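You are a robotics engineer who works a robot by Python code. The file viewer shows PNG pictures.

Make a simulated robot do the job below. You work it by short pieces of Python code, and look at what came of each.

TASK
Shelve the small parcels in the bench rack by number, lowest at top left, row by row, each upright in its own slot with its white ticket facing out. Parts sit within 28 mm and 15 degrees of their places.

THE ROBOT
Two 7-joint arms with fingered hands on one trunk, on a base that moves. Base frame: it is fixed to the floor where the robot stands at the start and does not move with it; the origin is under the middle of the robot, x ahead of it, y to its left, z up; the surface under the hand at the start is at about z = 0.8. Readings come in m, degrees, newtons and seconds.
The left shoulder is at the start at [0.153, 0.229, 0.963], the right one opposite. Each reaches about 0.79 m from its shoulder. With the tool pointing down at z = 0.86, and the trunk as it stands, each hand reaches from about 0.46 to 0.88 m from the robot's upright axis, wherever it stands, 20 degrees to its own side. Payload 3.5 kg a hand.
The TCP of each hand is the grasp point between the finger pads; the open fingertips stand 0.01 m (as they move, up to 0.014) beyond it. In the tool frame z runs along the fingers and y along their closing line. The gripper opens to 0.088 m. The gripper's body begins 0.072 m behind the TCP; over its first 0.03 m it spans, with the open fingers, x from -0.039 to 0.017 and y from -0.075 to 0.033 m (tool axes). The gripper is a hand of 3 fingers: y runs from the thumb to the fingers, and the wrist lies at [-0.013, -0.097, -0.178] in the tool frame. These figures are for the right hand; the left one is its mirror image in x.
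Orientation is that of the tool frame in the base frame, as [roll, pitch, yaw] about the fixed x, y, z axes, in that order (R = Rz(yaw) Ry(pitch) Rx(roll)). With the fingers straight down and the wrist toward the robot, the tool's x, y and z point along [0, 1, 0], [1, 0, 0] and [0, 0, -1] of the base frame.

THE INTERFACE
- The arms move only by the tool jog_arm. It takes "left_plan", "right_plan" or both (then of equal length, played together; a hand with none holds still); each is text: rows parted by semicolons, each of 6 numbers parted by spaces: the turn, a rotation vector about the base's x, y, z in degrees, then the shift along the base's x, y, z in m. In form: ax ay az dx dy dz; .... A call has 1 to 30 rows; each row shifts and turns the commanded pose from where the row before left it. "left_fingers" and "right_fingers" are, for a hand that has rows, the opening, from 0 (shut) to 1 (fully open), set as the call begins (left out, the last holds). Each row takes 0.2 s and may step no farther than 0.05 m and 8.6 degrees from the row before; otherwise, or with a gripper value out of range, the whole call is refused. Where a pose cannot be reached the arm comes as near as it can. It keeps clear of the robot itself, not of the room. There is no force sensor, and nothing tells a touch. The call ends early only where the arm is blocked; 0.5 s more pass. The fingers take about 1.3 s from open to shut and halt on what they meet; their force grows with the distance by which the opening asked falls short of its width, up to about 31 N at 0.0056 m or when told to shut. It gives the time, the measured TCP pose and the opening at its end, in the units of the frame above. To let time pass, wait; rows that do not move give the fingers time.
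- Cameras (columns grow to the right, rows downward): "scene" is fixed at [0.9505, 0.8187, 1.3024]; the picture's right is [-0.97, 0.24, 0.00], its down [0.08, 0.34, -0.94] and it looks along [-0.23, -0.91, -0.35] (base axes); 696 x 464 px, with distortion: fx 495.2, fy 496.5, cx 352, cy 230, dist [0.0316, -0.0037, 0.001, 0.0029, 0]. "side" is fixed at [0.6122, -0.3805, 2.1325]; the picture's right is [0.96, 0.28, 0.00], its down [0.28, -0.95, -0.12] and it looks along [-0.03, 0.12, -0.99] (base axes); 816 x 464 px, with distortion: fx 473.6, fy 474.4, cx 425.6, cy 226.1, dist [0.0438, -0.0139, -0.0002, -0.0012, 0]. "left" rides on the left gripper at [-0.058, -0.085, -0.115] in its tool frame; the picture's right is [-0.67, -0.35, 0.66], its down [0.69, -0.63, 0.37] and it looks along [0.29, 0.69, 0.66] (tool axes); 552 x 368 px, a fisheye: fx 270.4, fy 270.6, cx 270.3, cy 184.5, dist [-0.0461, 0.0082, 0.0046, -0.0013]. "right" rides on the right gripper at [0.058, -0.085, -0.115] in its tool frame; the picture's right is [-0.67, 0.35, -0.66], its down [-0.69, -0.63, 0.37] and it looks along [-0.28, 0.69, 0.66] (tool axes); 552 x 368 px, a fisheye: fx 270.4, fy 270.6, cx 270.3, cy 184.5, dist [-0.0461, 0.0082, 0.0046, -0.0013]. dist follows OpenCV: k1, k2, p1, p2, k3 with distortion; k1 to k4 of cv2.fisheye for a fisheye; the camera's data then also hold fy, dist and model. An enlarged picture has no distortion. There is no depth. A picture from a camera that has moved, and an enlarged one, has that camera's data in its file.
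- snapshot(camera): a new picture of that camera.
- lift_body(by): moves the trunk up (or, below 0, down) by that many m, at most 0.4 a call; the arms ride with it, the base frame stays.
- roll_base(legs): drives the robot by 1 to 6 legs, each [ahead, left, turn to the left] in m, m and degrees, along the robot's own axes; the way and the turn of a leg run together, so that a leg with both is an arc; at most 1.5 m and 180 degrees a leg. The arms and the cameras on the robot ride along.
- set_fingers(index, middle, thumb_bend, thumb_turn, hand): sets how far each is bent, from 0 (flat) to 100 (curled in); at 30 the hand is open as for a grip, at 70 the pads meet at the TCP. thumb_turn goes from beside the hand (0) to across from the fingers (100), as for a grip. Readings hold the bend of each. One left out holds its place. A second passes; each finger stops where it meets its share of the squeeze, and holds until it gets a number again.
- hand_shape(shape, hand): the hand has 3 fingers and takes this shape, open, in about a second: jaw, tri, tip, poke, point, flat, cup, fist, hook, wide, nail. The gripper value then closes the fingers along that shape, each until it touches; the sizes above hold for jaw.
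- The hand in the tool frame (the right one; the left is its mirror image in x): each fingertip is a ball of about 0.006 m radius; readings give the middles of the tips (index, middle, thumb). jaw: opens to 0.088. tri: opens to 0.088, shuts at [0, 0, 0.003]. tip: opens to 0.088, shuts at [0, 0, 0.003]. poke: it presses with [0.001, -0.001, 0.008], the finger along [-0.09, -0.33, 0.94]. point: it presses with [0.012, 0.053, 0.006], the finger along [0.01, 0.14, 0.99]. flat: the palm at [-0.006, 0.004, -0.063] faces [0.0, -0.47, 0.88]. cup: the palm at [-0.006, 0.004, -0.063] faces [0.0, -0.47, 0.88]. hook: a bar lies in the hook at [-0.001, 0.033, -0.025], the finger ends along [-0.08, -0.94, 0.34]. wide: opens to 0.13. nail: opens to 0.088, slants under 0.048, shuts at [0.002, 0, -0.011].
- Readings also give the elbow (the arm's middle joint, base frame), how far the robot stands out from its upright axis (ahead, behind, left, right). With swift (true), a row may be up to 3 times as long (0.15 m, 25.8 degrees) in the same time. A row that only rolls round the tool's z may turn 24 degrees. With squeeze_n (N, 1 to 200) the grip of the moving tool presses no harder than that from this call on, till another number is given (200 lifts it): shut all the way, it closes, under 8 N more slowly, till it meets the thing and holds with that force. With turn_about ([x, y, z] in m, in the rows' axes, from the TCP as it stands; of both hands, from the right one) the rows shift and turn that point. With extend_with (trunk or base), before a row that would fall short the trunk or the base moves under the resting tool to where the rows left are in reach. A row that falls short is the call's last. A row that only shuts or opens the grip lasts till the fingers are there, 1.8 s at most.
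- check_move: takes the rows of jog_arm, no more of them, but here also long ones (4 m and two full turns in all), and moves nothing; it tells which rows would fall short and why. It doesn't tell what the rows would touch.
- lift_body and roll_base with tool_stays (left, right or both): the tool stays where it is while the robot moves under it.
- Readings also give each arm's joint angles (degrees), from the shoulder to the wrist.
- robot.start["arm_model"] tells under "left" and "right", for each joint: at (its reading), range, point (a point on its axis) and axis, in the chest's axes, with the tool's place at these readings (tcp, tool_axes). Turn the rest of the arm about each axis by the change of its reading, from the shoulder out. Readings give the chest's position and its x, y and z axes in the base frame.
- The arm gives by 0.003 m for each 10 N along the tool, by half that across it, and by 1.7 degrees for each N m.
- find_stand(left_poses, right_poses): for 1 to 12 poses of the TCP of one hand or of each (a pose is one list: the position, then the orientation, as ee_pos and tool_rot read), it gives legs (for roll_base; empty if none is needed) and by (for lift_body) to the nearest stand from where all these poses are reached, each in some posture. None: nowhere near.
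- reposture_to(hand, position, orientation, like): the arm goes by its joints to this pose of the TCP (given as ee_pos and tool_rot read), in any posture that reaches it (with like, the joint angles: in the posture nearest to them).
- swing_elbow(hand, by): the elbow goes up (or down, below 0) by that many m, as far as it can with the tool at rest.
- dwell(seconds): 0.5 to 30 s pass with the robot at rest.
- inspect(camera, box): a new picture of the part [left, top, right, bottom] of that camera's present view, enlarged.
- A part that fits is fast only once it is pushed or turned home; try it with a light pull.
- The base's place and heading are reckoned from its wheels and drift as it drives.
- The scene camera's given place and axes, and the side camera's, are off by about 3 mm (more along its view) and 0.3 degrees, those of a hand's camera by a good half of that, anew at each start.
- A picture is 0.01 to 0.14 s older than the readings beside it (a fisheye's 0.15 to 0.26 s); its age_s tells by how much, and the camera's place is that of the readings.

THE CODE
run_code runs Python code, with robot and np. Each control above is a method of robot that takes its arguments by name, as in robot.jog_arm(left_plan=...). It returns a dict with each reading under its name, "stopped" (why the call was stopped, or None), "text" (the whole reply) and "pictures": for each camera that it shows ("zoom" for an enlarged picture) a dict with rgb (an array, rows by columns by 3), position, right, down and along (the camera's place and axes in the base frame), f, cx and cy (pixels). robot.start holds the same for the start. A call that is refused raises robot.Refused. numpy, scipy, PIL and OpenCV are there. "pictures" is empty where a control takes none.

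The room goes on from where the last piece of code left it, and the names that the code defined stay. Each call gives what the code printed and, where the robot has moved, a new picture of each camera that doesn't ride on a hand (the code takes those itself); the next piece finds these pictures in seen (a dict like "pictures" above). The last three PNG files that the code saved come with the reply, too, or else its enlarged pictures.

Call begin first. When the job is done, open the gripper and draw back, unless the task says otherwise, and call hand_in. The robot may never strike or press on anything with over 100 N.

Request:
begin()

```text
The code runs in /workdir/runs/start0.
clock: 0.0
left_ee_pos: [0.5422, 0.1172, 1.1796]
left_tool_rot: [-179.8, 0.1, 90.0]
left_width: 0.0879
left_shape: jaw
left_bend: [30.0, 30.0, 30.0, 97.0]
left_fingertips: [[-0.0048, 0.0482, 0.0016], [0.009, 0.0499, 0.0033], [0.0009, -0.0497, 0.0013]]
left_joint angles: [160.3, 58.6, -75.7, 75.4, 146.9, -133.4, 101.5]
left_elbow: [0.3365, 0.3286, 1.1824]
right_ee_pos: [0.4596, -0.2345, 1.1733]
right_tool_rot: [-180.0, 0.1, 90.0]
right_width: 0.0872
right_shape: jaw
right_bend: [30.0, 30.0, 30.0, 97.0]
right_fingertips: [[0.005, 0.0489, 0.0025], [-0.0096, 0.0493, 0.003], [-0.0005, -0.0495, 0.0009]]
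right_joint angles: [163.9, 81.6, -73.0, 94.4, 163.7, -146.4, 109.6]
right_elbow: [0.2735, -0.432, 1.1494]
trunk travel left (down, up): [-0.05, 0.405]
robot x, y, heading: [-0.0045, -0.0004, 0.0]
stands out: [0.607, 0.247, 0.4, 0.503]
chest position: [0.0997, -0.0005, 0.9472]
chest axes: [[0.908, 0.0002, -0.4189], [0.0, 1.0, 0.0005], [0.4189, -0.0005, 0.908]]
at 0 s; pictures: scene, side
```

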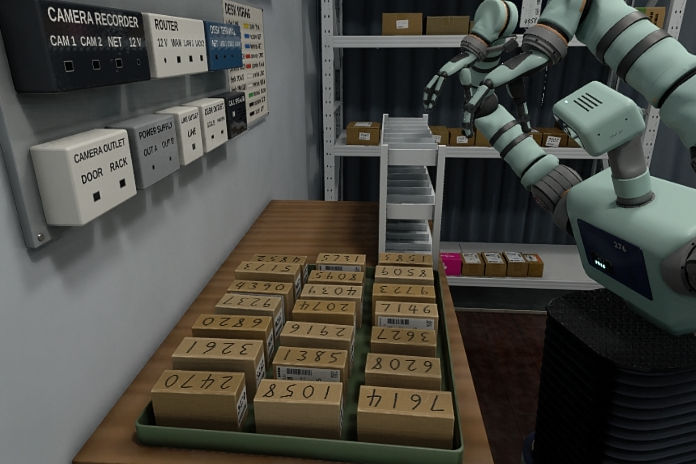

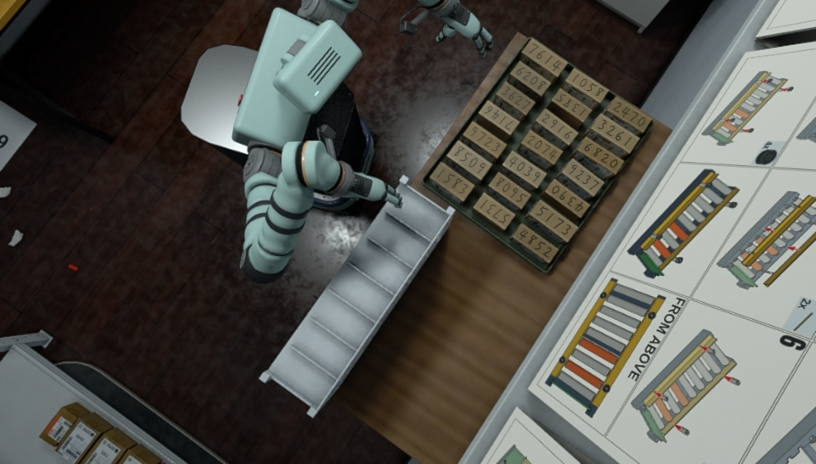

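```python
import numpy as np, cv2, json
from PIL import Image
print(robot.start.keys())
print(robot.start['text'])
print(robot.start['arm_model'])
for k,v in robot.start['pictures'].items():
    print(k,{a:b for a,b in v.items() if a!='rgb'})
r=robot.inspect(camera='side',box=[410,20,670,280])
print({a:b for a,b in r['pictures']['zoom'].items() if a!='rgb'}, r['pictures']['zoom']['rgb'].shape)
r=robot.inspect(camera='scene',box=[130,230,480,464])
r=robot.inspect(camera='scene',box=[330,90,500,290])
```

```text
dict_keys(['stopped', 'text', 'clock', 'left_ee_pos', 'left_tool_rot', 'left_width', 'left_shape', 'left_bend', 'left_fingertips', 'left_joint angles', 'left_elbow', 'right_ee_pos', 'right_tool_rot', 'right_width', 'right_shape', 'right_bend', 'right_fingertips', 'right_joint angles', 'right_elbow', 'trunk travel left (down, up)', 'robot x, y, heading', 'stands out', 'chest position', 'chest axes', 'pictures', 'arm_model'])
clock: 0.0
left_ee_pos: [0.5422, 0.1172, 1.1796]
left_tool_rot: [-179.8, 0.1, 90.0]
left_width: 0.0879
left_shape: jaw
left_bend: [30.0, 30.0, 30.0, 97.0]
left_fingertips: [[-0.0048, 0.0482, 0.0016], [0.009, 0.0499, 0.0033], [0.0009, -0.0497, 0.0013]]
left_joint angles: [160.3, 58.6, -75.7, 75.4, 146.9, -133.4, 101.5]
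left_elbow: [0.3365, 0.3286, 1.1824]
right_ee_pos: [0.4596, -0.2345, 1.1733]
right_tool_rot: [-180.0, 0.1, 90.0]
right_width: 0.0872
right_shape: jaw
right_bend: [30.0, 30.0, 30.0, 97.0]
right_fingertips: [[0.005, 0.0489, 0.0025], [-0.0096, 0.0493, 0.003], [-0.0005, -0.0495, 0.0009]]
right_joint angles: [163.9, 81.6, -73.0, 94.4, 163.7, -146.4, 109.6]
right_elbow: [0.2735, -0.432, 1.1494]
trunk travel left (down, up): [-0.05, 0.405]
robot x, y, heading: [-0.0045, -0.0004, 0.0]
stands out: [0.607, 0.247, 0.4, 0.503]
chest position: [0.0997, -0.0005, 0.9472]
chest axes: [[0.908, 0.0002, -0.4189], [0.0, 1.0, 0.0005], [0.4189, -0.0005, 0.908]]
{'left': {'at': [160.31, 58.57, -75.65, 75.37, 146.86, -133.44, 101.47], 'range': [[-66.0, 170.0], [-23.0, 147.0], [-147.0, 147.0], [2.0, 144.0], [-164.0, 164.0], [-164.0, 164.0], [-172.0, 172.0]], 'point': [[0.0352, 0.1735, -0.0003], [0.0418, 0.2295, 0.0367], [0.0642, 0.2677, 0.1154], [0.1161, 0.331, 0.3118], [0.1272, 0.2797, 0.3921], [0.1357, 0.1318, 0.5179], [0.1842, 0.1318, 0.492]], 'axis': [[0.0012, -0.9555, -0.2951], [-0.9431, -0.0992, 0.3175], [-0.2487, -0.4232, -0.8712], [0.9684, -0.1271, -0.2148], [-0.0436, 0.7611, -0.6471], [-0.8403, 0.1717, -0.5143], [-0.8828, 0.0002, 0.4698]], 'slides': [False, False, False, False, False, False, False], 'tcp': [0.2986, 0.119, 0.3976], 'tool_axes': [[-0.0001, 1.0, -0.0006], [0.9065, 0.0004, 0.4223], [0.4223, -0.0005, -0.9065]]}, 'right': {'at': [163.95, 81.65, -73.05, 94.4, 163.73, -146.42, 109.62], 'range': [[-66.0, 170.0], [-23.0, 147.0], [-147.0, 147.0], [2.0, 144.0], [-164.0, 164.0], [-164.0, 164.0], [-172.0, 172.0]], 'point': [[0.0352, -0.1725, -0.0001], [0.0405, -0.2284, 0.0372], [0.0509, -0.2952, 0.0972], [0.0741, -0.4318, 0.2586], [0.0724, -0.386, 0.3428], [0.0619, -0.2464, 0.4777],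 [0.1105, -0.2465, 0.4519]], 'axis': [[-0.0016, -0.9552, 0.296], [0.9622, -0.082, -0.2595], [0.1159, -0.7393, 0.6634], [-0.9922, -0.1165, 0.0436], [-0.0538, 0.7181, 0.6939], [0.8251, 0.2895, 0.4852], [0.8829, -0.0017, -0.4695]], 'slides': [False, False, False, False, False, False, False], 'tcp': [0.2249, -0.234, 0.3575], 'tool_axes': [[0.0018, 1.0, -0.0003], [0.9063, -0.0015, 0.4226], [0.4226, -0.001, -0.9063]]}}
scene {'position': array([0.9505, 0.8187, 1.3024]), 'right': array([-0.9705,  0.241 ,  0.    ]), 'down': array([ 0.0838,  0.3376, -0.9375]), 'along': array([-0.2259, -0.9099, -0.3479]), 'f': 495.2, 'cx': 352.0, 'cy': 230.0, 'fy': 496.5, 'dist': array([ 0.0316, -0.0037,  0.001 ,  0.0029,  0.    ]), 'model': 'radial', 'age_s': 0.025}
right {'position': array([ 0.373 , -0.1767,  1.2888]), 'right': array([ 0.348 , -0.6702,  0.6556]), 'down': array([-0.63  , -0.685 , -0.3659]), 'along': array([ 0.6943, -0.2857, -0.6606]), 'f': 270.4, 'cx': 270.3, 'cy': 184.5, 'fy': 270.6, 'dist': array([-0.0461,  0.0082,  0.0046, -0.0013]), 'model': 'fisheye', 'age_s': 0.224}
left {'position': array([0.4584, 0.0605, 1.2952]), 'right': array([-0.3493, -0.67  , -0.6551]), 'down': array([-0.6301,  0.6854, -0.3649]), 'along': array([ 0.6934,  0.2853, -0.6617]), 'f': 270.4, 'cx': 270.3, 'cy': 184.5, 'fy': 270.6, 'dist': array([-0.0461,  0.0082,  0.0046, -0.0013]), 'model': 'fisheye', 'age_s': 0.206}
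side {'position': array([ 0.6122, -0.3805,  2.1325]), 'right': array([0.9588, 0.2842, 0.    ]), 'down': array([ 0.2822, -0.9518, -0.1206]), 'along': array([-0.0343,  0.1156, -0.9927]), 'f': 473.6, 'cx': 425.6, 'cy': 226.1, 'fy': 474.4, 'dist': array([ 0.0438, -0.0139, -0.0002, -0.0012,  0.    ]), 'model': 'radial', 'age_s': 0.05}
{'position': array([ 0.6122, -0.3805,  2.1325]), 'right': array([0.9588, 0.2842, 0.    ]), 'down': array([ 0.2822, -0.9518, -0.1206]), 'along': array([-0.0343,  0.1156, -0.9927]), 'f': 843.0, 'cx': 206.2, 'cy': 363.2, 'age_s': 0.05} (459, 816, 3)
at 0 s; pictures: 002_zoom.png, 003_zoom.png, 004_zoom.png
```

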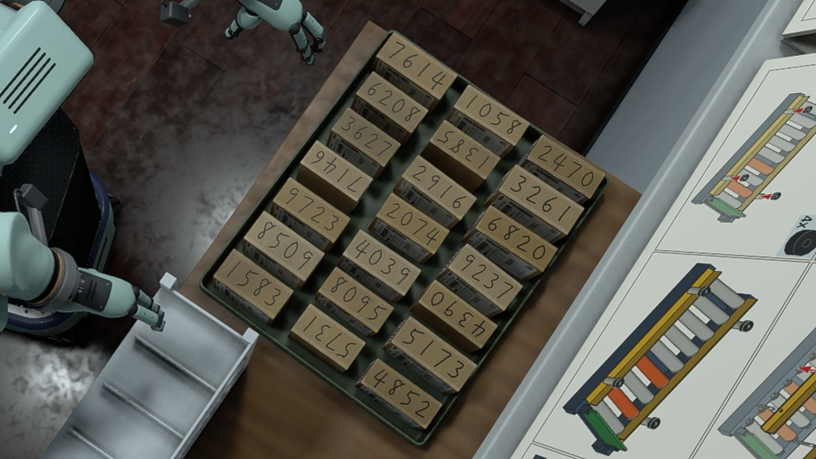

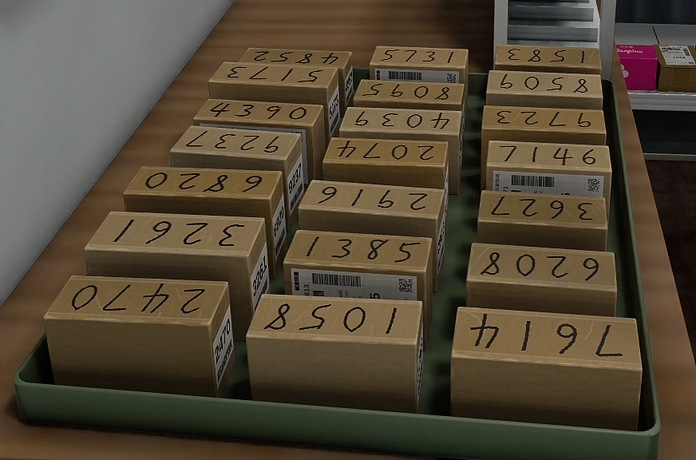

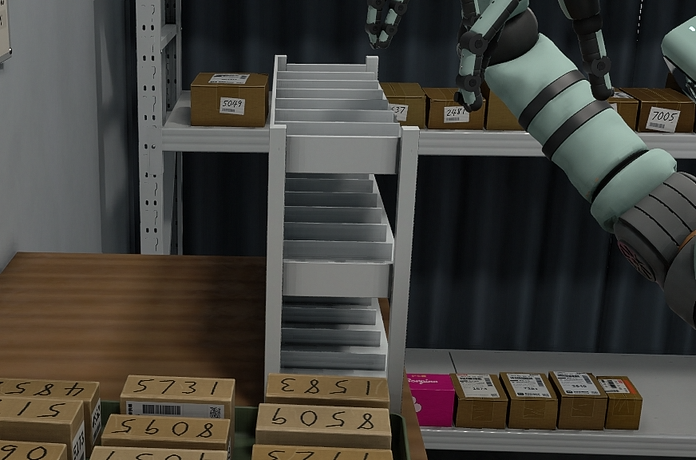

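```python
def save(p,name):
    Image.fromarray(p['rgb']).save(name)
pl=robot.snapshot(camera='left')['pictures']['left']; pr=robot.snapshot(camera='right')['pictures']['right']
Image.fromarray(cv2.resize(pl['rgb'],None,fx=2,fy=2,interpolation=cv2.INTER_CUBIC)).save('l.png')
Image.fromarray(cv2.resize(pr['rgb'],None,fx=2,fy=2,interpolation=cv2.INTER_CUBIC)).save('r.png')
z=robot.inspect(camera='side',box=[240,160,480,430])['pictures']['zoom']; save(z,'z.png')
print({a:b for a,b in z.items() if a!='rgb'})
```

```text
{'position': array([ 0.6122, -0.3805,  2.1325]), 'right': array([0.9588, 0.2842, 0.    ]), 'down': array([ 0.2822, -0.9518, -0.1206]), 'along': array([-0.0343,  0.1156, -0.9927]), 'f': 811.1, 'cx': 519.0, 'cy': 112.8, 'age_s': 0.05}
at 0 s; pictures: l.png, r.png, z.png
```

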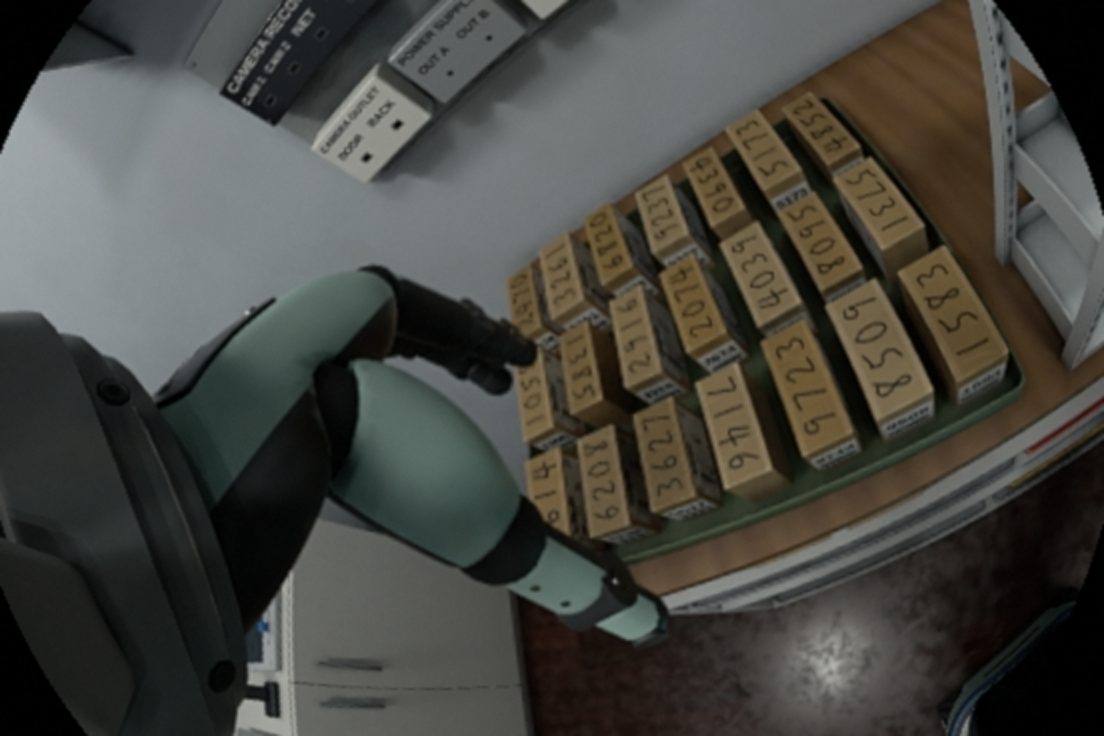

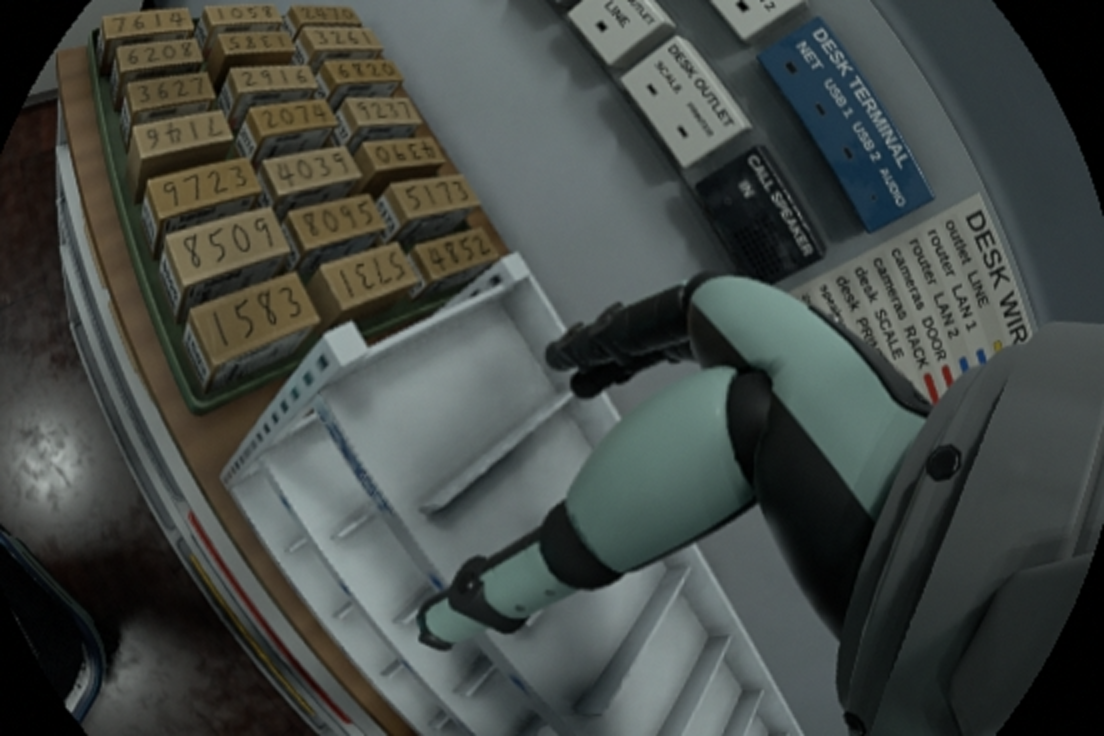

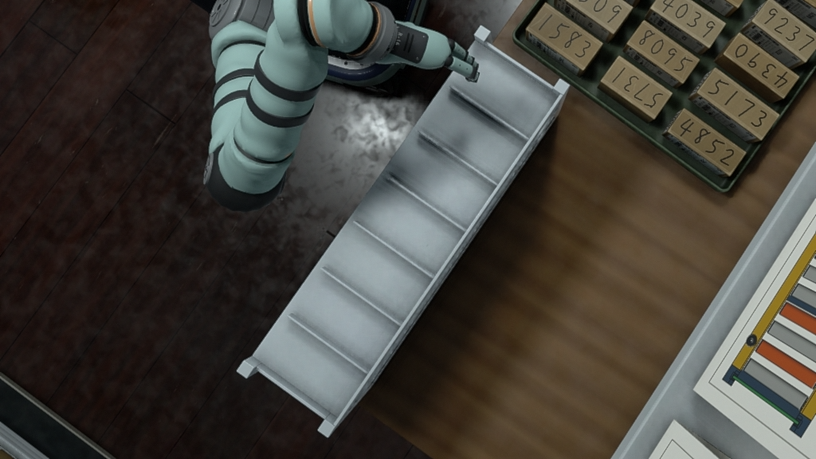

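```python
from scipy.spatial.transform import Rotation as Rot
def ray(p,u,v):
    f=p['f']; fy=p.get('fy',f)
    K=np.array([[f,0,p['cx']],[0,fy,p['cy']],[0,0,1.]])
    pt=np.array([[[u,v]]],float)
    m=p.get('model',None)
    if m=='fisheye': x,y=cv2.fisheye.undistortPoints(pt,K,np.array(p['dist'],float))[0,0]
    elif m=='radial': x,y=cv2.undistortPoints(pt,K,np.array(p['dist'],float))[0,0]
    else: x,y=(u-p['cx'])/f,(v-p['cy'])/fy
    d=x*np.array(p['right'])+y*np.array(p['down'])+np.array(p['along'])
    return np.array(p['position'],float),d/np.linalg.norm(d)
def proj(p,P):
    P=np.atleast_2d(np.array(P,float))-np.array(p['position'])
    c=np.stack([P@np.array(p['right']),P@np.array(p['down']),P@np.array(p['along'])],1)
    f=p['f']; fy=p.get('fy',f)
    m=p.get('model',None)
    if m=='fisheye':
        r=np.hypot(c[:,0],c[:,1]); th=np.arctan2(r,c[:,2]); k=p['dist']
        td=th*(1+k[0]*th**2+k[1]*th**4+k[2]*th**6+k[3]*th**8)
        s=td/np.maximum(r,1e-9); x=c[:,0]*s; y=c[:,1]*s
    else:
        x=c[:,0]/c[:,2]; y=c[:,1]/c[:,2]
        if m=='radial':
            k1,k2,p1,p2,k3=p['dist']; r2=x*x+y*y; s=1+k1*r2+k2*r2**2+k3*r2**3
            x,y=x*s+2*p1*x*y+p2*(r2+2*x*x), y*s+p1*(r2+2*y*y)+2*p2*x*y
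    return np.stack([f*x+p['cx'],fy*y+p['cy']],1)
def onz(p,u,v,z):
    o,d=ray(p,u,v); return o+d*(z-o[2])/d[2]
def tri(*obs):
    A=np.zeros((3,3)); b=np.zeros(3); rs=[ray(*o) for o in obs]
    for o,d in rs:
        M=np.eye(3)-np.outer(d,d); A+=M; b+=M@o
    P=np.linalg.solve(A,b)
    return P,[float(np.linalg.norm(np.cross(P-o,d))) for o,d in rs]
np.set_printoptions(precision=4,suppress=True,linewidth=150)
S0=robot.start['pictures']
zs={}
zs['t1']=robot.inspect(camera='side',box=[480,30,660,170])['pictures']['zoom']
zs['t2']=robot.inspect(camera='side',box=[420,130,620,275])['pictures']['zoom']
for k in zs: save(zs[k],k+'.png'); print({a:b for a,b in zs[k].items() if a!='rgb'})
```

```text
{'position': array([ 0.6122, -0.3805,  2.1325]), 'right': array([0.9588, 0.2842, 0.    ]), 'down': array([ 0.2822, -0.9518, -0.1206]), 'along': array([-0.0343,  0.1156, -0.9927]), 'f': 1566.1, 'cx': -65.9, 'cy': 642.4, 'age_s': 0.05}
{'position': array([ 0.6122, -0.3805,  2.1325]), 'right': array([0.9588, 0.2842, 0.    ]), 'down': array([ 0.2822, -0.9518, -0.1206]), 'along': array([-0.0343,  0.1156, -0.9927]), 'f': 1503.8, 'cx': 109.9, 'cy': 304.1, 'age_s': 0.05}
at 0 s; pictures: t1.png, t2.png
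```

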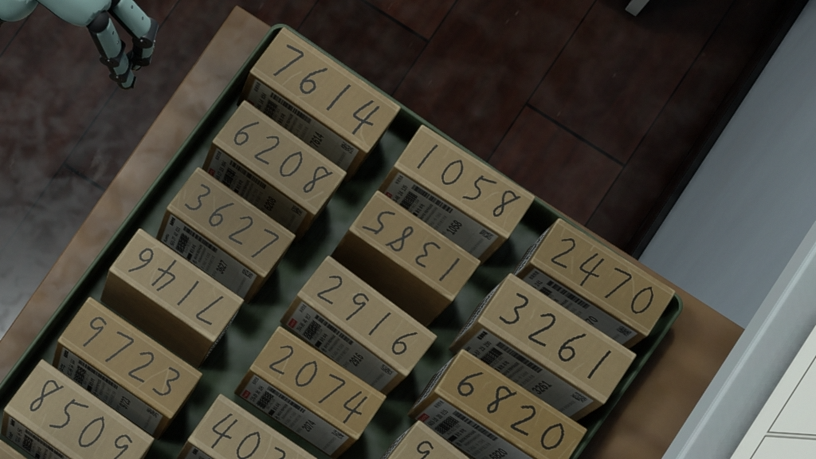

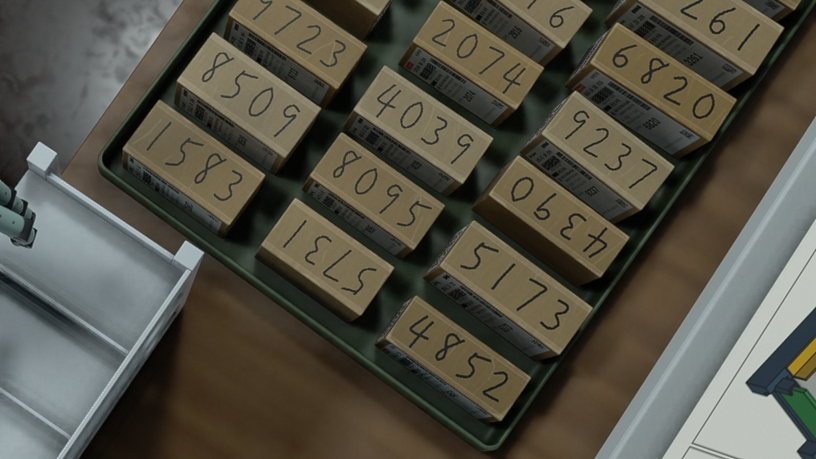

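```python
zs['rs']=z
zs['rc']=robot.inspect(camera='scene',box=[330,90,500,290])['pictures']['zoom']
zs['tc']=robot.inspect(camera='scene',box=[130,230,480,464])['pictures']['zoom']
for nm,a,b in [('front-left',(482,33),(410,128)),('back-left',(562,86),(279,126)),('front-right',(244,369),(372,57)),('back-right',(325,428),(280,56))]:
    print(nm,tri((zs['rs'],*a),(zs['rc'],*b)))
# parcel 7614 top corners
for nm,a,b in [('7614 a',(284,26),(637,319)),('7614 b',(401,106),(457,307)),('7614 c',(367,153),(451,350)),('7614 d',(250,72),(641,363)),
   ('1058 a',(423,123),(423,302)),('1058 b',(534,196),(262,294)),('1058c',(503,237),(246,337)),('1058d',(394,165),(417,346)),
   ('2470 a',(558,218),(230,281)),('2470 b',(674,289),(70,276)),('2470c',(646,335),(44,318)),('2470d',(531,262),(213,325))]:
    pass
for nm,a,b in [('7614 +y,front',(284,26),(641,363)),('7614 +y back',(401,106),(451,350)),('7614 -y back',(367,153),(457,307)),('7614 -y front',(250,72),(637,319)),
   ('1058 a',(423,123),(417,346)),('1058 b',(534,196),(246,337)),('1058c',(503,237),(262,294)),('1058d',(394,165),(423,302)),
   ('2470 a',(558,218),(213,325)),('2470 b',(674,289),(44,318)),('2470c',(646,335),(70,276)),('2470d',(531,262),(230,281))]:
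    print(nm,tri((zs['t1'],*a),(zs['tc'],*b)))
print('bench corner',onz(zs['t1'],237,6,0.8),onz(zs['t1'],237,6,0.75))
```

```text
front-left (array([ 0.5021, -0.1743,  1.0993]), [0.0014708945804677313, 0.0014708945804678575])
back-left (array([ 0.6204, -0.2113,  1.0996]), [0.0006759131814210625, 0.0006759131814209008])
front-right (array([ 0.3436, -0.6633,  1.0992]), [0.002372764786977278, 0.0023727647869773525])
back-right (array([ 0.462 , -0.7016,  1.0992]), [0.00298137280611796, 0.0029813728061179796])
7614 +y,front (array([0.7049, 0.3593, 0.8691]), [0.0007349494552540504, 0.0007349494552540815])
7614 +y back (array([0.8188, 0.3183, 0.8689]), [0.0009077383103883194, 0.0009077383103883504])
7614 -y back (array([0.8024, 0.2719, 0.8646]), [0.0009900857875988856, 0.0009900857875988895])
7614 -y front (array([0.6874, 0.3138, 0.8647]), [4.232117591998598e-05, 4.232117592008201e-05])
1058 a (array([0.8399, 0.3091, 0.8689]), [0.0003196143258914618, 0.00031961432589140855])
1058 b (array([0.9465, 0.2733, 0.8685]), [0.0011936691086675063, 0.0011936691086670518])
1058c (array([0.9315, 0.2309, 0.8686]), [0.002574355728373398, 0.002574355728373392])
1058d (array([0.8258, 0.2661, 0.8688]), [0.00048093518884650374, 0.00048093518884664746])
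2470 a (array([0.9684, 0.2589, 0.8713]), [7.608736285946857e-05, 7.608736285963286e-05])
2470 b (array([1.0769, 0.2261, 0.8723]), [0.0012935673058377182, 0.0012935673058372778])
2470c (array([1.0644, 0.1812, 0.8718]), [0.0017569754279693857, 0.001756975427969867])
2470d (array([0.9554, 0.2147, 0.8725]), [0.00024677891792050454, 0.0002467789179207503])
bench corner [0.6637 0.4065 0.8   ] [0.6656 0.436  0.75  ]
at 0 s; pictures: 010_zoom.png, 011_zoom.png
```

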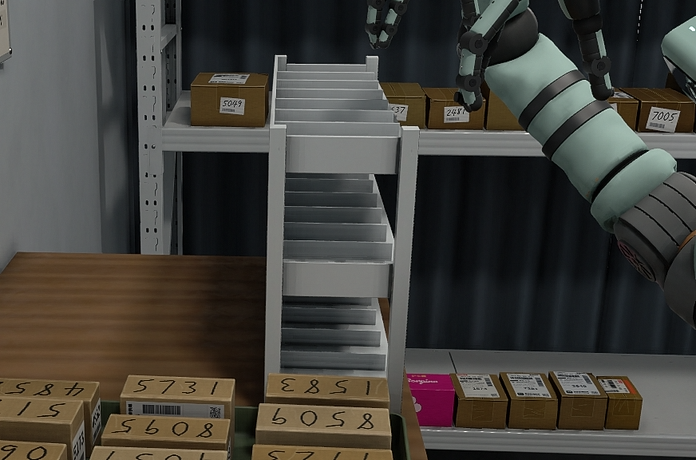

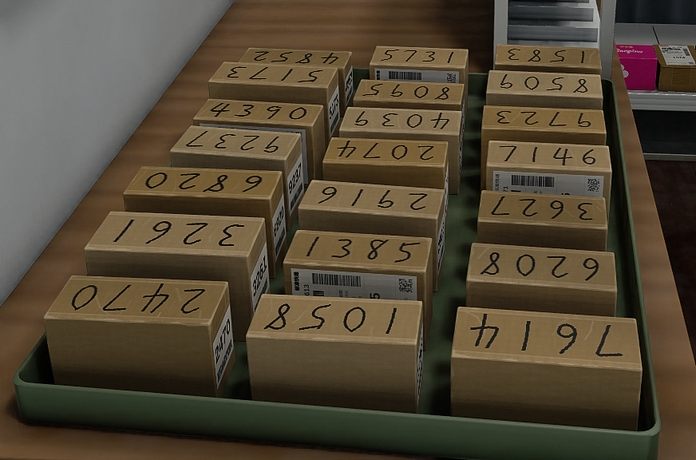

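```python
import time, os
print(os.cpu_count())
z1=robot.inspect(camera='scene',box=[400,0,600,150])['pictures']['zoom']; save(z1,'a.png')
z2=robot.inspect(camera='side',box=[170,0,520,300])['pictures']['zoom']; save(z2,'b.png')
z3=robot.inspect(camera='right',box=[0,150,330,368])['pictures']['zoom']; save(z3,'c.png')
print({a:b for a,b in z3.items() if a!='rgb'})
```

```text
2
{'position': array([ 0.373 , -0.1767,  1.2888]), 'right': array([ 0.348 , -0.6702,  0.6556]), 'down': array([-0.63  , -0.685 , -0.3659]), 'along': array([ 0.6943, -0.2857, -0.6606]), 'f': 228.0, 'cx': 488.8, 'cy': 62.9, 'age_s': 0.224}
at 0 s; pictures: a.png, b.png, c.png
```

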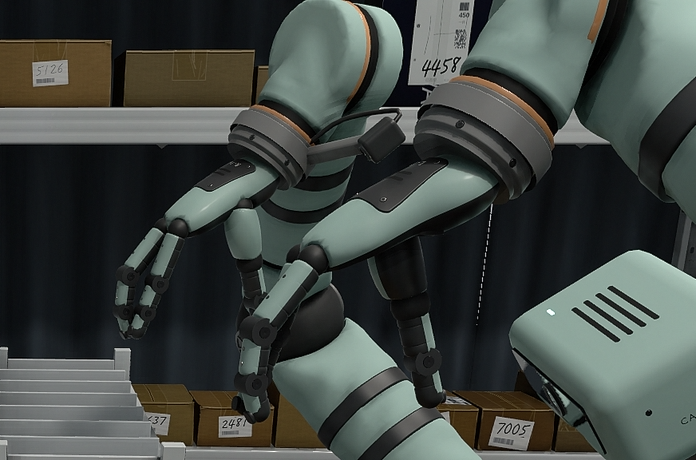

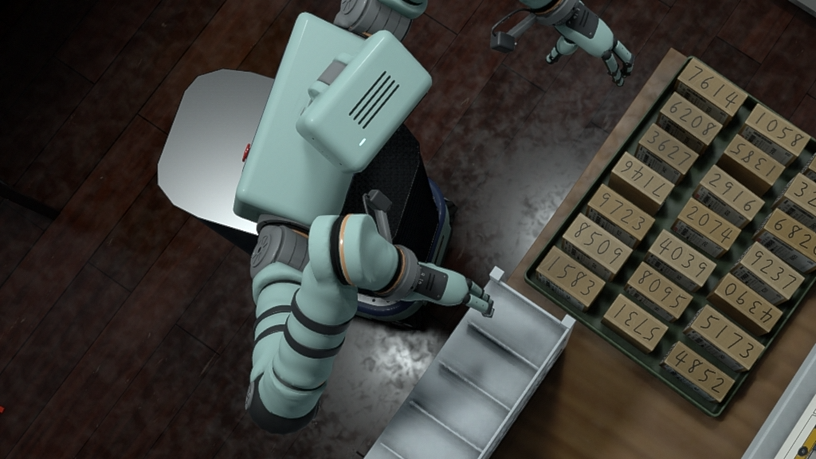

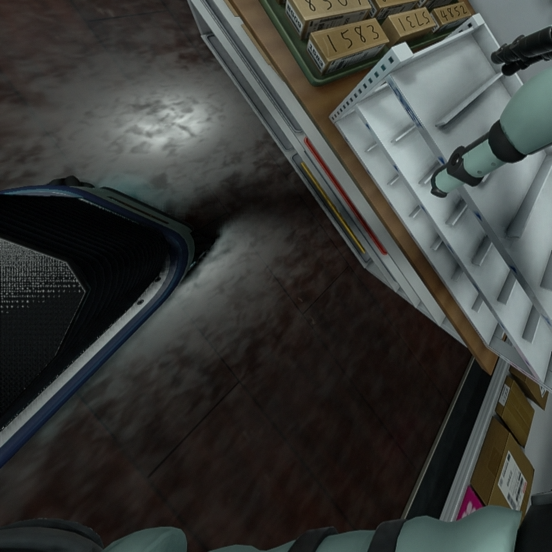

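```python
TH=np.radians(-18.0)
RB=Rot.from_euler('z',TH).as_matrix()   # bench axes in base frame
def toB(P): return np.array(P,float)@RB
def frB(P): return np.array(P,float)@RB.T
def onplane(p,u,v,axis,val):
    o,d=ray(p,u,v); o=toB(o); d=toB(d); return o+d*(val-o[axis])/d[axis]
for P in [(0.5021,-0.1743,1.099),(0.6204,-0.2113,1.1),(0.3436,-0.6633,1.1),(0.462,-0.7016,1.1),(0.6637,0.4065,0.8)]: print(toB(P))
for px in [(340,137),(340,175),(340,264),(340,297),(410,129),(340,380)]:
    print(px,onplane(zs['rc'],*px,1,-0.008))
zs['rc2']=robot.inspect(camera='scene',box=[370,130,460,270])['pictures']['zoom']; save(zs['rc2'],'a.png')
zs['rr']=robot.inspect(camera='right',box=[90,110,330,368])['pictures']['zoom']; save(zs['rr'],'b.png')
zs['ll']=robot.inspect(camera='left',box=[400,0,552,220])['pictures']['zoom']; save(zs['ll'],'c.png')

AM=robot.start['arm_model']
def fk(hand,q,full=False):
    m=AM[hand]; T=np.eye(4); pts=[]; axs=[]
    for i in range(7):
        a=np.array(m['axis'][i]); a=a/np.linalg.norm(a); p=np.array(m['point'][i])
        pts.append(T[:3,:3]@p+T[:3,3]); axs.append(T[:3,:3]@a)
        R=Rot.from_rotvec(a*np.radians(q[i]-m['at'][i])).as_matrix()
        Ti=np.eye(4); Ti[:3,:3]=R; Ti[:3,3]=p-R@p
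        T=T@Ti
    P=T[:3,:3]@np.array(m['tcp'])+T[:3,3]; R=T[:3,:3]@np.array(m['tool_axes']).T
    return (P,R,np.array(pts),np.array(axs)) if full else (P,R)
st=robot.start
CA=np.array(st['chest axes']).T; CP=np.array(st['chest position'])
P,R=fk('right',st['right_joint angles']); print(CP+CA@P, CA@R)
```

```text
[ 0.5314 -0.0106  1.099 ]
[ 0.6553 -0.0092  1.1   ]
[ 0.5318 -0.5247  1.1   ]
[ 0.6562 -0.5245  1.1   ]
[0.5056 0.5917 0.8   ]
(340, 137) [ 0.5982 -0.008   1.0901]
(340, 175) [ 0.5967 -0.008   1.0536]
(340, 264) [ 0.593  -0.008   0.9645]
(340, 297) [ 0.5916 -0.008   0.9301]
(410, 129) [ 0.5331 -0.008   1.0986]
(340, 380) [ 0.5878 -0.008   0.8405]
[ 0.4538 -0.2343  1.1774] [[ 0.0007  0.9999  0.0041]
 [ 1.     -0.0008 -0.0009]
 [-0.001   0.0041 -0.9999]]
at 0 s; pictures: a.png, b.png, c.png
```

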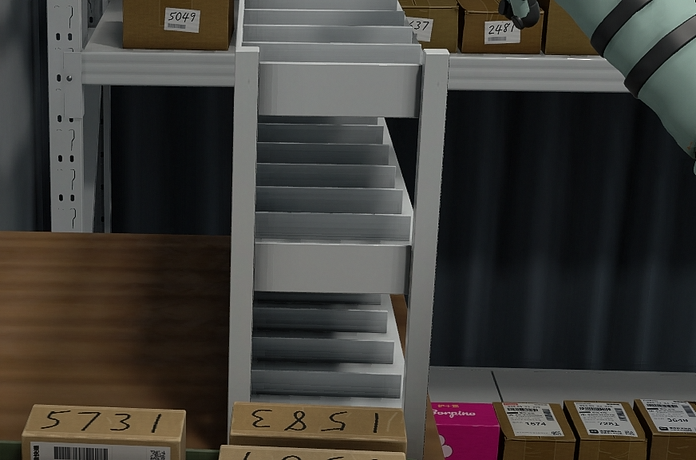

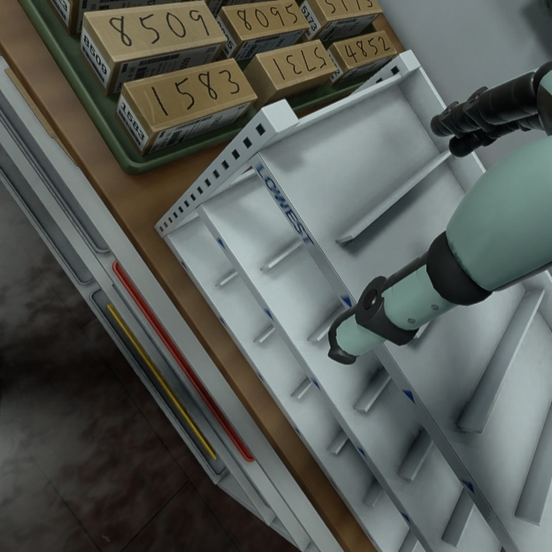

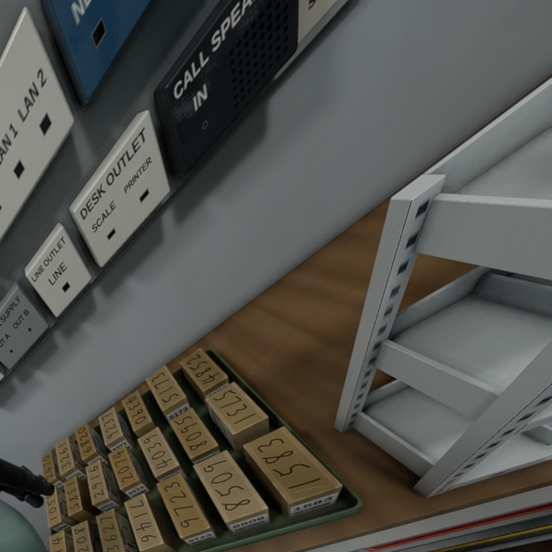

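```python
def rectify(p,origin,e1,e2,w,h,res,tf=frB):
    jj,ii=np.meshgrid(np.arange(w),np.arange(h))
    P=np.array(origin)[None]+jj.reshape(-1,1)*res*np.array(e1)[None]+ii.reshape(-1,1)*res*np.array(e2)[None]
    uv=proj(p,tf(P)).astype(np.float32).reshape(h,w,2)
    return cv2.remap(p['rgb'],uv[...,0],uv[...,1],cv2.INTER_CUBIC)
def topview(p,u0,u1,v0,v1,z,res=0.0005,grid=0.05,tf=frB):
    # columns: +u ; rows: -v  (numbers read upright)
    w=int(round((u1-u0)/res)); h=int(round((v1-v0)/res))
    im=rectify(p,(u0,v1,z),(1,0,0),(0,-1,0),w,h,res,tf).copy()
    if grid:
        for u in np.arange(np.ceil(u0/grid-1e-6)*grid,u1,grid):
            x=int(round((u-u0)/res)); cv2.line(im,(x,0),(x,10),(255,255,0),1); cv2.putText(im,'%.2f'%u,(x-14,22),0,0.4,(255,255,0),1)
        for v in np.arange(np.ceil(v0/grid-1e-6)*grid,v1,grid):
            y=int(round((v1-v)/res)); cv2.line(im,(0,y),(10,y),(255,255,0),1); cv2.putText(im,'%.2f'%v,(12,y+4),0,0.4,(255,255,0),1)
    return im
zs['t3']=robot.inspect(camera='side',box=[420,30,660,275])['pictures']['zoom']
im=topview(zs['t3'],0.5,1.0,0.04,0.6,0.868)
Image.fromarray(im).save('a.png')
```

```text
at 0 s; pictures: a.png
```

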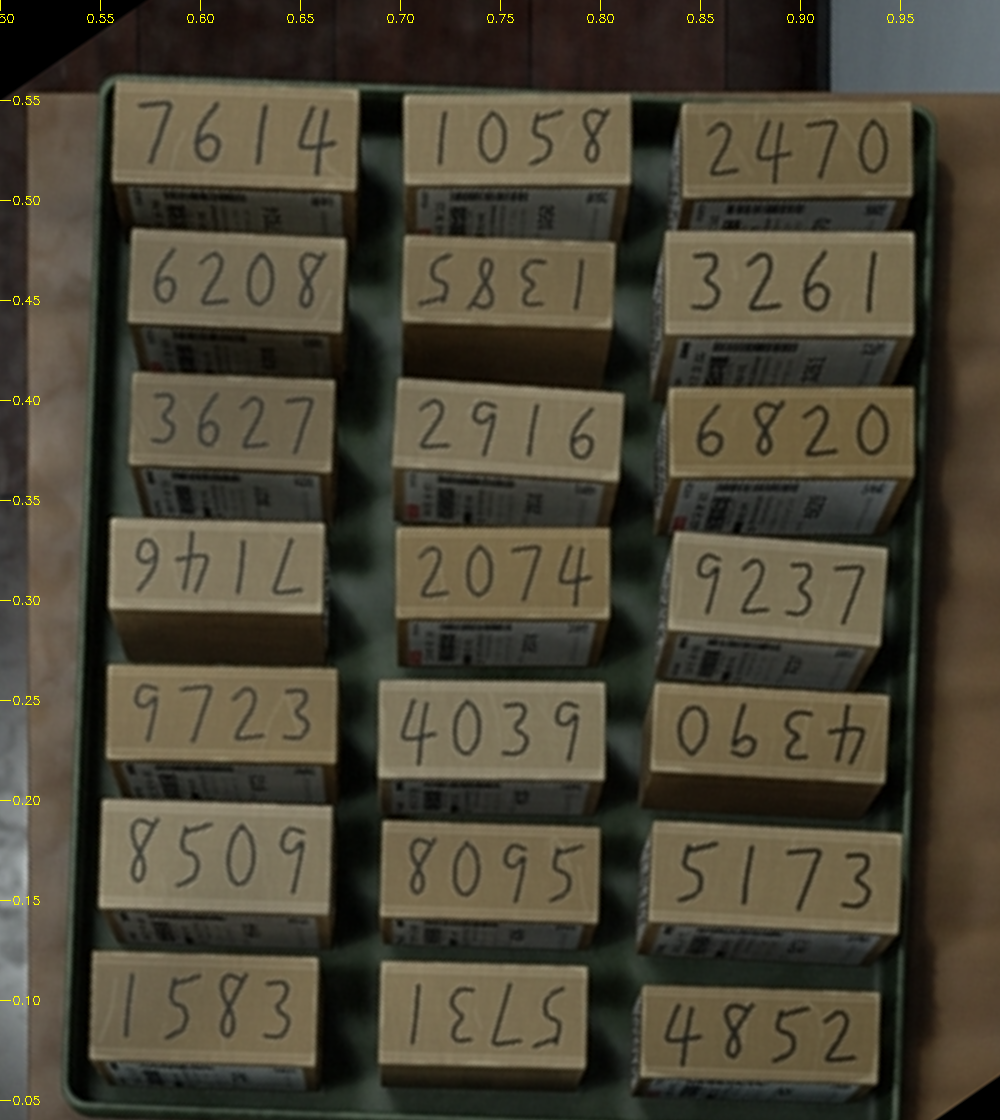

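```python
def brief(r,keys=('stopped','clock','right_ee_pos','right_tool_rot','right_width','right_joint angles','right_elbow','robot x, y, heading','chest position','trunk travel left (down, up)')):
    print('; '.join('%s=%s'%(k,np.round(r[k],4).tolist() if not isinstance(r[k],(str,type(None))) else r[k]) for k in keys if k in r))
L0=robot.snapshot(camera='left')['pictures']['left']; R0=robot.snapshot(camera='right')['pictures']['right']
r=robot.lift_body(by=0.15); print(r['text']); last=r
```

```text
clock: 2.4
left_ee_pos: [0.5455, 0.1184, 1.3283]
left_tool_rot: [-179.7, -0.2, 89.8]
left_width: 0.0879
left_shape: jaw
left_bend: [30.0, 30.0, 30.0, 97.0]
left_fingertips: [[-0.0048, 0.0482, 0.0016], [0.009, 0.0499, 0.0033], [0.0009, -0.0497, 0.0013]]
left_joint angles: [140.5, 52.1, -80.0, 65.9, 136.2, -116.8, 83.9]
left_elbow: [0.2841, 0.3114, 1.3528]
right_ee_pos: [0.4621, -0.2358, 1.3221]
right_tool_rot: [-179.9, 0.2, 90.1]
right_width: 0.0873
right_shape: jaw
right_bend: [30.0, 30.0, 30.0, 97.0]
right_fingertips: [[0.005, 0.0489, 0.0025], [-0.0096, 0.0493, 0.003], [-0.0005, -0.0495, 0.0009]]
right_joint angles: [143.5, 78.0, -80.1, 90.5, 144.5, -121.7, 86.8]
right_elbow: [0.2098, -0.43, 1.3348]
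trunk travel left (down, up): [-0.2, 0.255]
robot x, y, heading: [-0.0045, -0.0004, 0.0]
stands out: [0.609, 0.23, 0.377, 0.495]
chest position: [0.0274, -0.001, 1.1193]
chest axes: [[0.9841, 0.0001, -0.1777], [0.0, 1.0, 0.0006], [0.1777, -0.0006, 0.9841]]
at 2 s; pictures: scene, side
```

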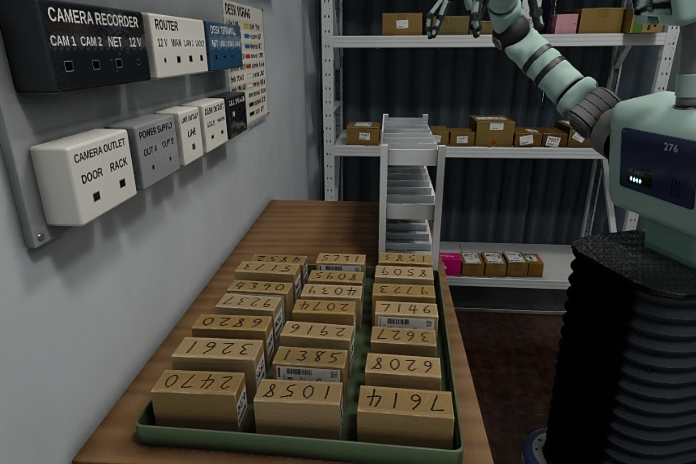

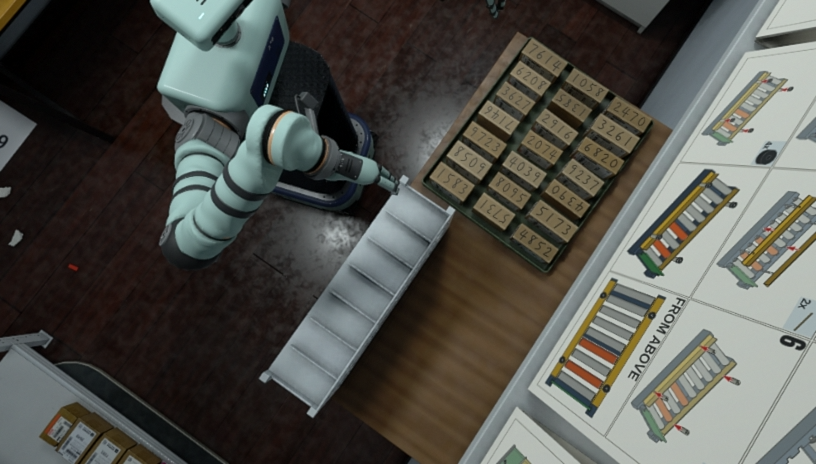

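```python
def toolR(a,psi=0.):
    a=np.radians(a)
    R=np.array([[np.sin(a),0,np.cos(a)],[0,-1,0],[np.cos(a),0,-np.sin(a)]]).T
    return Rot.from_euler('z',psi,degrees=True).as_matrix()@R
def ik(hand,Pc,Rc,q0,it=80,wq=None):
    lim=np.array(AM[hand]['range']); q=np.array(q0,float)
    for k in range(it):
        P,R,pts,axs=fk(hand,q,True)
        e=np.r_[Pc-P,0.3*Rot.from_matrix(Rc@R.T).as_rotvec()]
        if np.linalg.norm(e)<2e-4: break
        J=np.vstack([np.cross(axs,P-pts).T,0.3*axs.T])
        dq=J.T@np.linalg.solve(J@J.T+1e-4*np.eye(6),e)
        dq=np.degrees(dq); s=np.abs(dq).max()
        if s>15: dq*=15/s
        q=np.clip(q+dq,lim[:,0]+1,lim[:,1]-1)
    return q,np.linalg.norm(e),pts
CA=np.array(last['chest axes']).T; CP=np.array(last['chest position'])
rng=np.random.default_rng(0)
def sols(P,R,n=14,hand='right'):
    lim=np.array(AM[hand]['range']); out=[]
    for i in range(n):
        q0=rng.uniform(lim[:,0],lim[:,1]) if i else last[hand+'_joint angles']
        q,e,pts=ik(hand,CA.T@(np.array(P)-CP),CA.T@R,q0)
        if e<1e-3: out.append((q,CP+CA@pts[3],np.min(np.minimum(q-lim[:,0],lim[:,1]-q)),i))
    return out
for P in [(0.55,-0.35,0.85),(0.55,-0.35,1.1),(0.68,-0.35,0.85)]:
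    print(P)
    for q,el,m,i in sols(P,toolR(30)): print('  ',i,q.round(0),el.round(2),round(m))
```

```text
(0.55, -0.35, 0.85)
   0 [  19.   35.  -18.  113.    6. -101.  171.] [ 0.15 -0.4   0.87] 1
   3 [  26.   48.  -31.  114.   18. -109. -171.] [ 0.18 -0.44  0.92] 1
   4 [  19.   35.  -18.  113.    6. -101.  171.] [ 0.15 -0.4   0.87] 1
   9 [ 16.  11.  -1. 113. -12. -84. 142.] [ 0.13 -0.29  0.82] 30
   10 [  24.  -22.   28.  114.  123.   56. -109.] [ 0.14 -0.13  0.84] 1
   12 [  19.   35.  -18.  113.    6. -101.  171.] [ 0.15 -0.4   0.87] 1
(0.55, -0.35, 1.1)
   1 [151. -15. 146. 127. 150.  25. 150.] [ 0.25 -0.02  1.28] 1
   2 [  48.   40.   -3.  126.  104.  156. -135.] [ 0.28 -0.4   0.96] 8
   4 [  50.   13.   12.  126.   18. -134.  134.] [ 0.29 -0.27  0.91] 18
   5 [  49.   47.   -7.  126.   67. -158. -171.] [ 0.27 -0.42  0.98] 1
   6 [  48.   35.    0.  126.   51. -153.  171.] [ 0.28 -0.38  0.94] 1
   7 [  50.   55.  -13.  126.  118.  157. -118.] [ 0.27 -0.45  1.01] 7
   10 [  60.  -13.   32.  127.  -15. -105.   94.] [ 0.3  -0.14  0.93] 10
   11 [ 68. -22.  42. 127. -24. -93.  82.] [ 0.29 -0.09  0.96] 1
   12 [  52.    6.   16.  126.    8. -127.  123.] [ 0.3  -0.24  0.91] 18
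(0.68, -0.35, 0.85)
   0 [ 42.  34. -25.  82.   6. -88. 171.] [ 0.26 -0.37  0.91] 1
   1 [ 59. -22.  62.  83. -50. -34.  94.] [ 0.27 -0.11  0.92] 1
   2 [ 105.   42. -142.   82. -163.   73.   17.] [ 0.37 -0.32  1.16] 1
   5 [ 42.  34. -25.  82.   6. -88. 171.] [ 0.26 -0.37  0.91] 1
   7 [ 38.  15.  -0.  81. -15. -76. 147.] [ 0.24 -0.29  0.87] 25
   8 [ 45. -10.  33.  82. -39. -53. 116.] [ 0.25 -0.17  0.88] 13
   9 [ 42.  34. -25.  82.   6. -88. 171.] [ 0.26 -0.37  0.91] 1
   10 [ 95. -21. 122.  83.   7.  -9. -13.] [ 0.33 -0.07  1.04] 2
   11 [ 42.  34. -25.  82.   6. -88. 171.] [ 0.26 -0.37  0.91] 1
   12 [  80.   55.  -97.   83.   44.  -89. -143.] [ 0.33 -0.4   1.09] 29
   13 [ 105.   42. -142.   82. -163.   73.   17.] [ 0.37 -0.32  1.16] 1
at 2 s; pictures: none, as the robot has not moved
```

```python
def trace(P,R,q0,hand='right',step=6,n=60,CA_=None,CP_=None):
    ca=CA if CA_ is None else CA_; cp=CP if CP_ is None else CP_
    Pc=ca.T@(np.array(P)-cp); Rc=ca.T@R
    lim=np.array(AM[hand]['range'])
    q,e,pts=ik(hand,Pc,Rc,q0)
    if e>1e-3: return []
    out=[]
    for sg in (1,-1):
        qq=q.copy(); prev=None; part=[]
        for k in range(n):
            Pp,Rr,pts,axs=fk(hand,qq,True)
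            part.append((qq.copy(),cp+(ca@pts.T).T,np.min(np.minimum(qq-lim[:,0],lim[:,1]-qq))))
            J=np.vstack([np.cross(axs,Pp-pts).T,0.3*axs.T]); nv=np.linalg.svd(J)[2][-1]
            if prev is None: nv=nv*np.sign(nv[2])*sg
            elif nv@prev<0: nv=-nv
            prev=nv
            q2=qq+nv*step
            if np.any(q2<lim[:,0]+1) or np.any(q2>lim[:,1]-1): break
            qq,e,_=ik(hand,Pc,Rc,q2,it=8)
            if e>1e-3: break
        out=(part[::-1]+out[1:]) if sg==-1 else part
    return out
qB=[80,55,-97,83,44,-89,-143]
for P,psi in [((0.6,-0.35,0.85),0),((0.6,-0.35,0.98),0),((0.6,-0.35,1.1),0),((0.6,-0.35,0.85),-18),((0.6,-0.35,1.1),-18),((0.6,-0.2,0.85),20),((0.6,-0.2,1.1),20)]:
    print(P,psi)
    t=trace(P,toolR(30,psi),qB,step=10)
    for q,pts,m in t[::3]: print('   ',q.round(0),pts[3].round(2),round(m))
```

```text
(0.6, -0.35, 0.85) 0
    [ 106.   51. -140.  103.   55.  -91. -110.] [ 0.35 -0.36  1.18] 7
    [  92.   60. -119.  104.   51.  -99. -121.] [ 0.33 -0.41  1.14] 28
    [  77.   64.  -97.  104.   46. -104. -131.] [ 0.3  -0.44  1.09] 40
    [  61.   63.  -75.  104.   39. -107. -142.] [ 0.27 -0.46  1.04] 30
    [  46.   58.  -55.  104.   31. -107. -155.] [ 0.25 -0.46  0.99] 17
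    [  35.   49.  -37.  103.   20. -104. -170.] [ 0.22 -0.44  0.93] 2
(0.6, -0.35, 0.98) 0
    [ 126.   62. -142.  114.   63.  -89. -124.] [ 0.31 -0.39  1.27] 5
    [ 112.   71. -121.  115.   62.  -99. -132.] [ 0.29 -0.43  1.23] 26
    [  95.   75.  -99.  116.   61. -107. -138.] [ 0.28 -0.46  1.18] 28
    [  78.   75.  -77.  115.   58. -114. -145.] [ 0.27 -0.47  1.13] 27
    [  61.   70.  -55.  115.   54. -119. -153.] [ 0.26 -0.48  1.07] 19
    [  48.   60.  -35.  114.   47. -122. -166.] [ 0.25 -0.46  1.01] 6
(0.6, -0.35, 1.1) 0
    [ 146.   69. -144.  115.   74.  -85. -143.] [ 0.25 -0.4   1.33] 3
    [ 131.   77. -123.  116.   75.  -98. -147.] [ 0.25 -0.44  1.28] 24
    [ 114.   81. -101.  117.   75. -107. -150.] [ 0.25 -0.46  1.24] 22
    [  96.   81.  -78.  117.   75. -116. -153.] [ 0.26 -0.47  1.2 ] 19
    [  79.   77.  -56.  116.   74. -124. -157.] [ 0.26 -0.48  1.15] 15
    [  64.   68.  -35.  115.   70. -134. -163.] [ 0.27 -0.47  1.09] 9
(0.6, -0.35, 0.85) -18
    [ 110.   37. -145.   93.   83.  -91. -105.] [ 0.38 -0.29  1.18] 2
    [  99.   48. -126.   94.   78. -107. -108.] [ 0.36 -0.35  1.15] 21
    [  85.   54. -105.   94.   72. -120. -113.] [ 0.34 -0.39  1.1 ] 42
    [  70.   54.  -83.   95.   65. -129. -120.] [ 0.32 -0.41  1.05] 35
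    [  57.   51.  -62.   94.   53. -134. -130.] [ 0.29 -0.42  0.99] 30
    [  46.   43.  -45.   94.   38. -132. -144.] [ 0.27 -0.4   0.94] 28
    [  39.   34.  -31.   93.   21. -126. -160.] [ 0.24 -0.37  0.9 ] 12
(0.6, -0.35, 1.1) -18
    [ 145.   54. -145.  106.   98.  -96. -131.] [ 0.28 -0.33  1.35] 2
    [ 133.   64. -127.  106.   97. -113. -129.] [ 0.29 -0.38  1.3 ] 20
    [ 119.   69. -106.  107.   97. -128. -127.] [ 0.29 -0.41  1.26] 36
    [ 103.   70.  -85.  107.   98. -143. -124.] [ 0.3  -0.43  1.21] 21
    [  89.   68.  -66.  107.  102. -159. -120.] [ 0.31 -0.44  1.16] 5
(0.6, -0.2, 0.85) 20
    [ 112.   34. -143.  107.   52.  -89. -105.] [ 0.38 -0.27  1.19] 4
    [ 100.   45. -125.  107.   47.  -97. -119.] [ 0.37 -0.34  1.15] 22
    [  85.   52. -105.  108.   41. -102. -132.] [ 0.35 -0.39  1.1 ] 36
    [  69.   53.  -85.  108.   34. -104. -145.] [ 0.32 -0.41  1.04] 27
    [  55.   49.  -66.  107.   26. -103. -160.] [ 0.28 -0.41  0.98] 12
(0.6, -0.2, 1.1) 20
    [ 151.   51. -145.  119.   68.  -71. -138.] [ 0.26 -0.31  1.37] 2
    [ 139.   62. -126.  120.   71.  -86. -145.] [ 0.28 -0.37  1.32] 21
    [ 123.   68. -106.  120.   72.  -98. -150.] [ 0.29 -0.41  1.27] 22
    [ 105.   69.  -84.  121.   72. -109. -155.] [ 0.3  -0.43  1.22] 17
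    [  88.   65.  -63.  120.   71. -119. -160.] [ 0.31 -0.43  1.16] 12
    [  73.   56.  -43.  120.   68. -130. -167.] [ 0.32 -0.42  1.09] 5
at 2 s; pictures: none, as the robot has not moved
```

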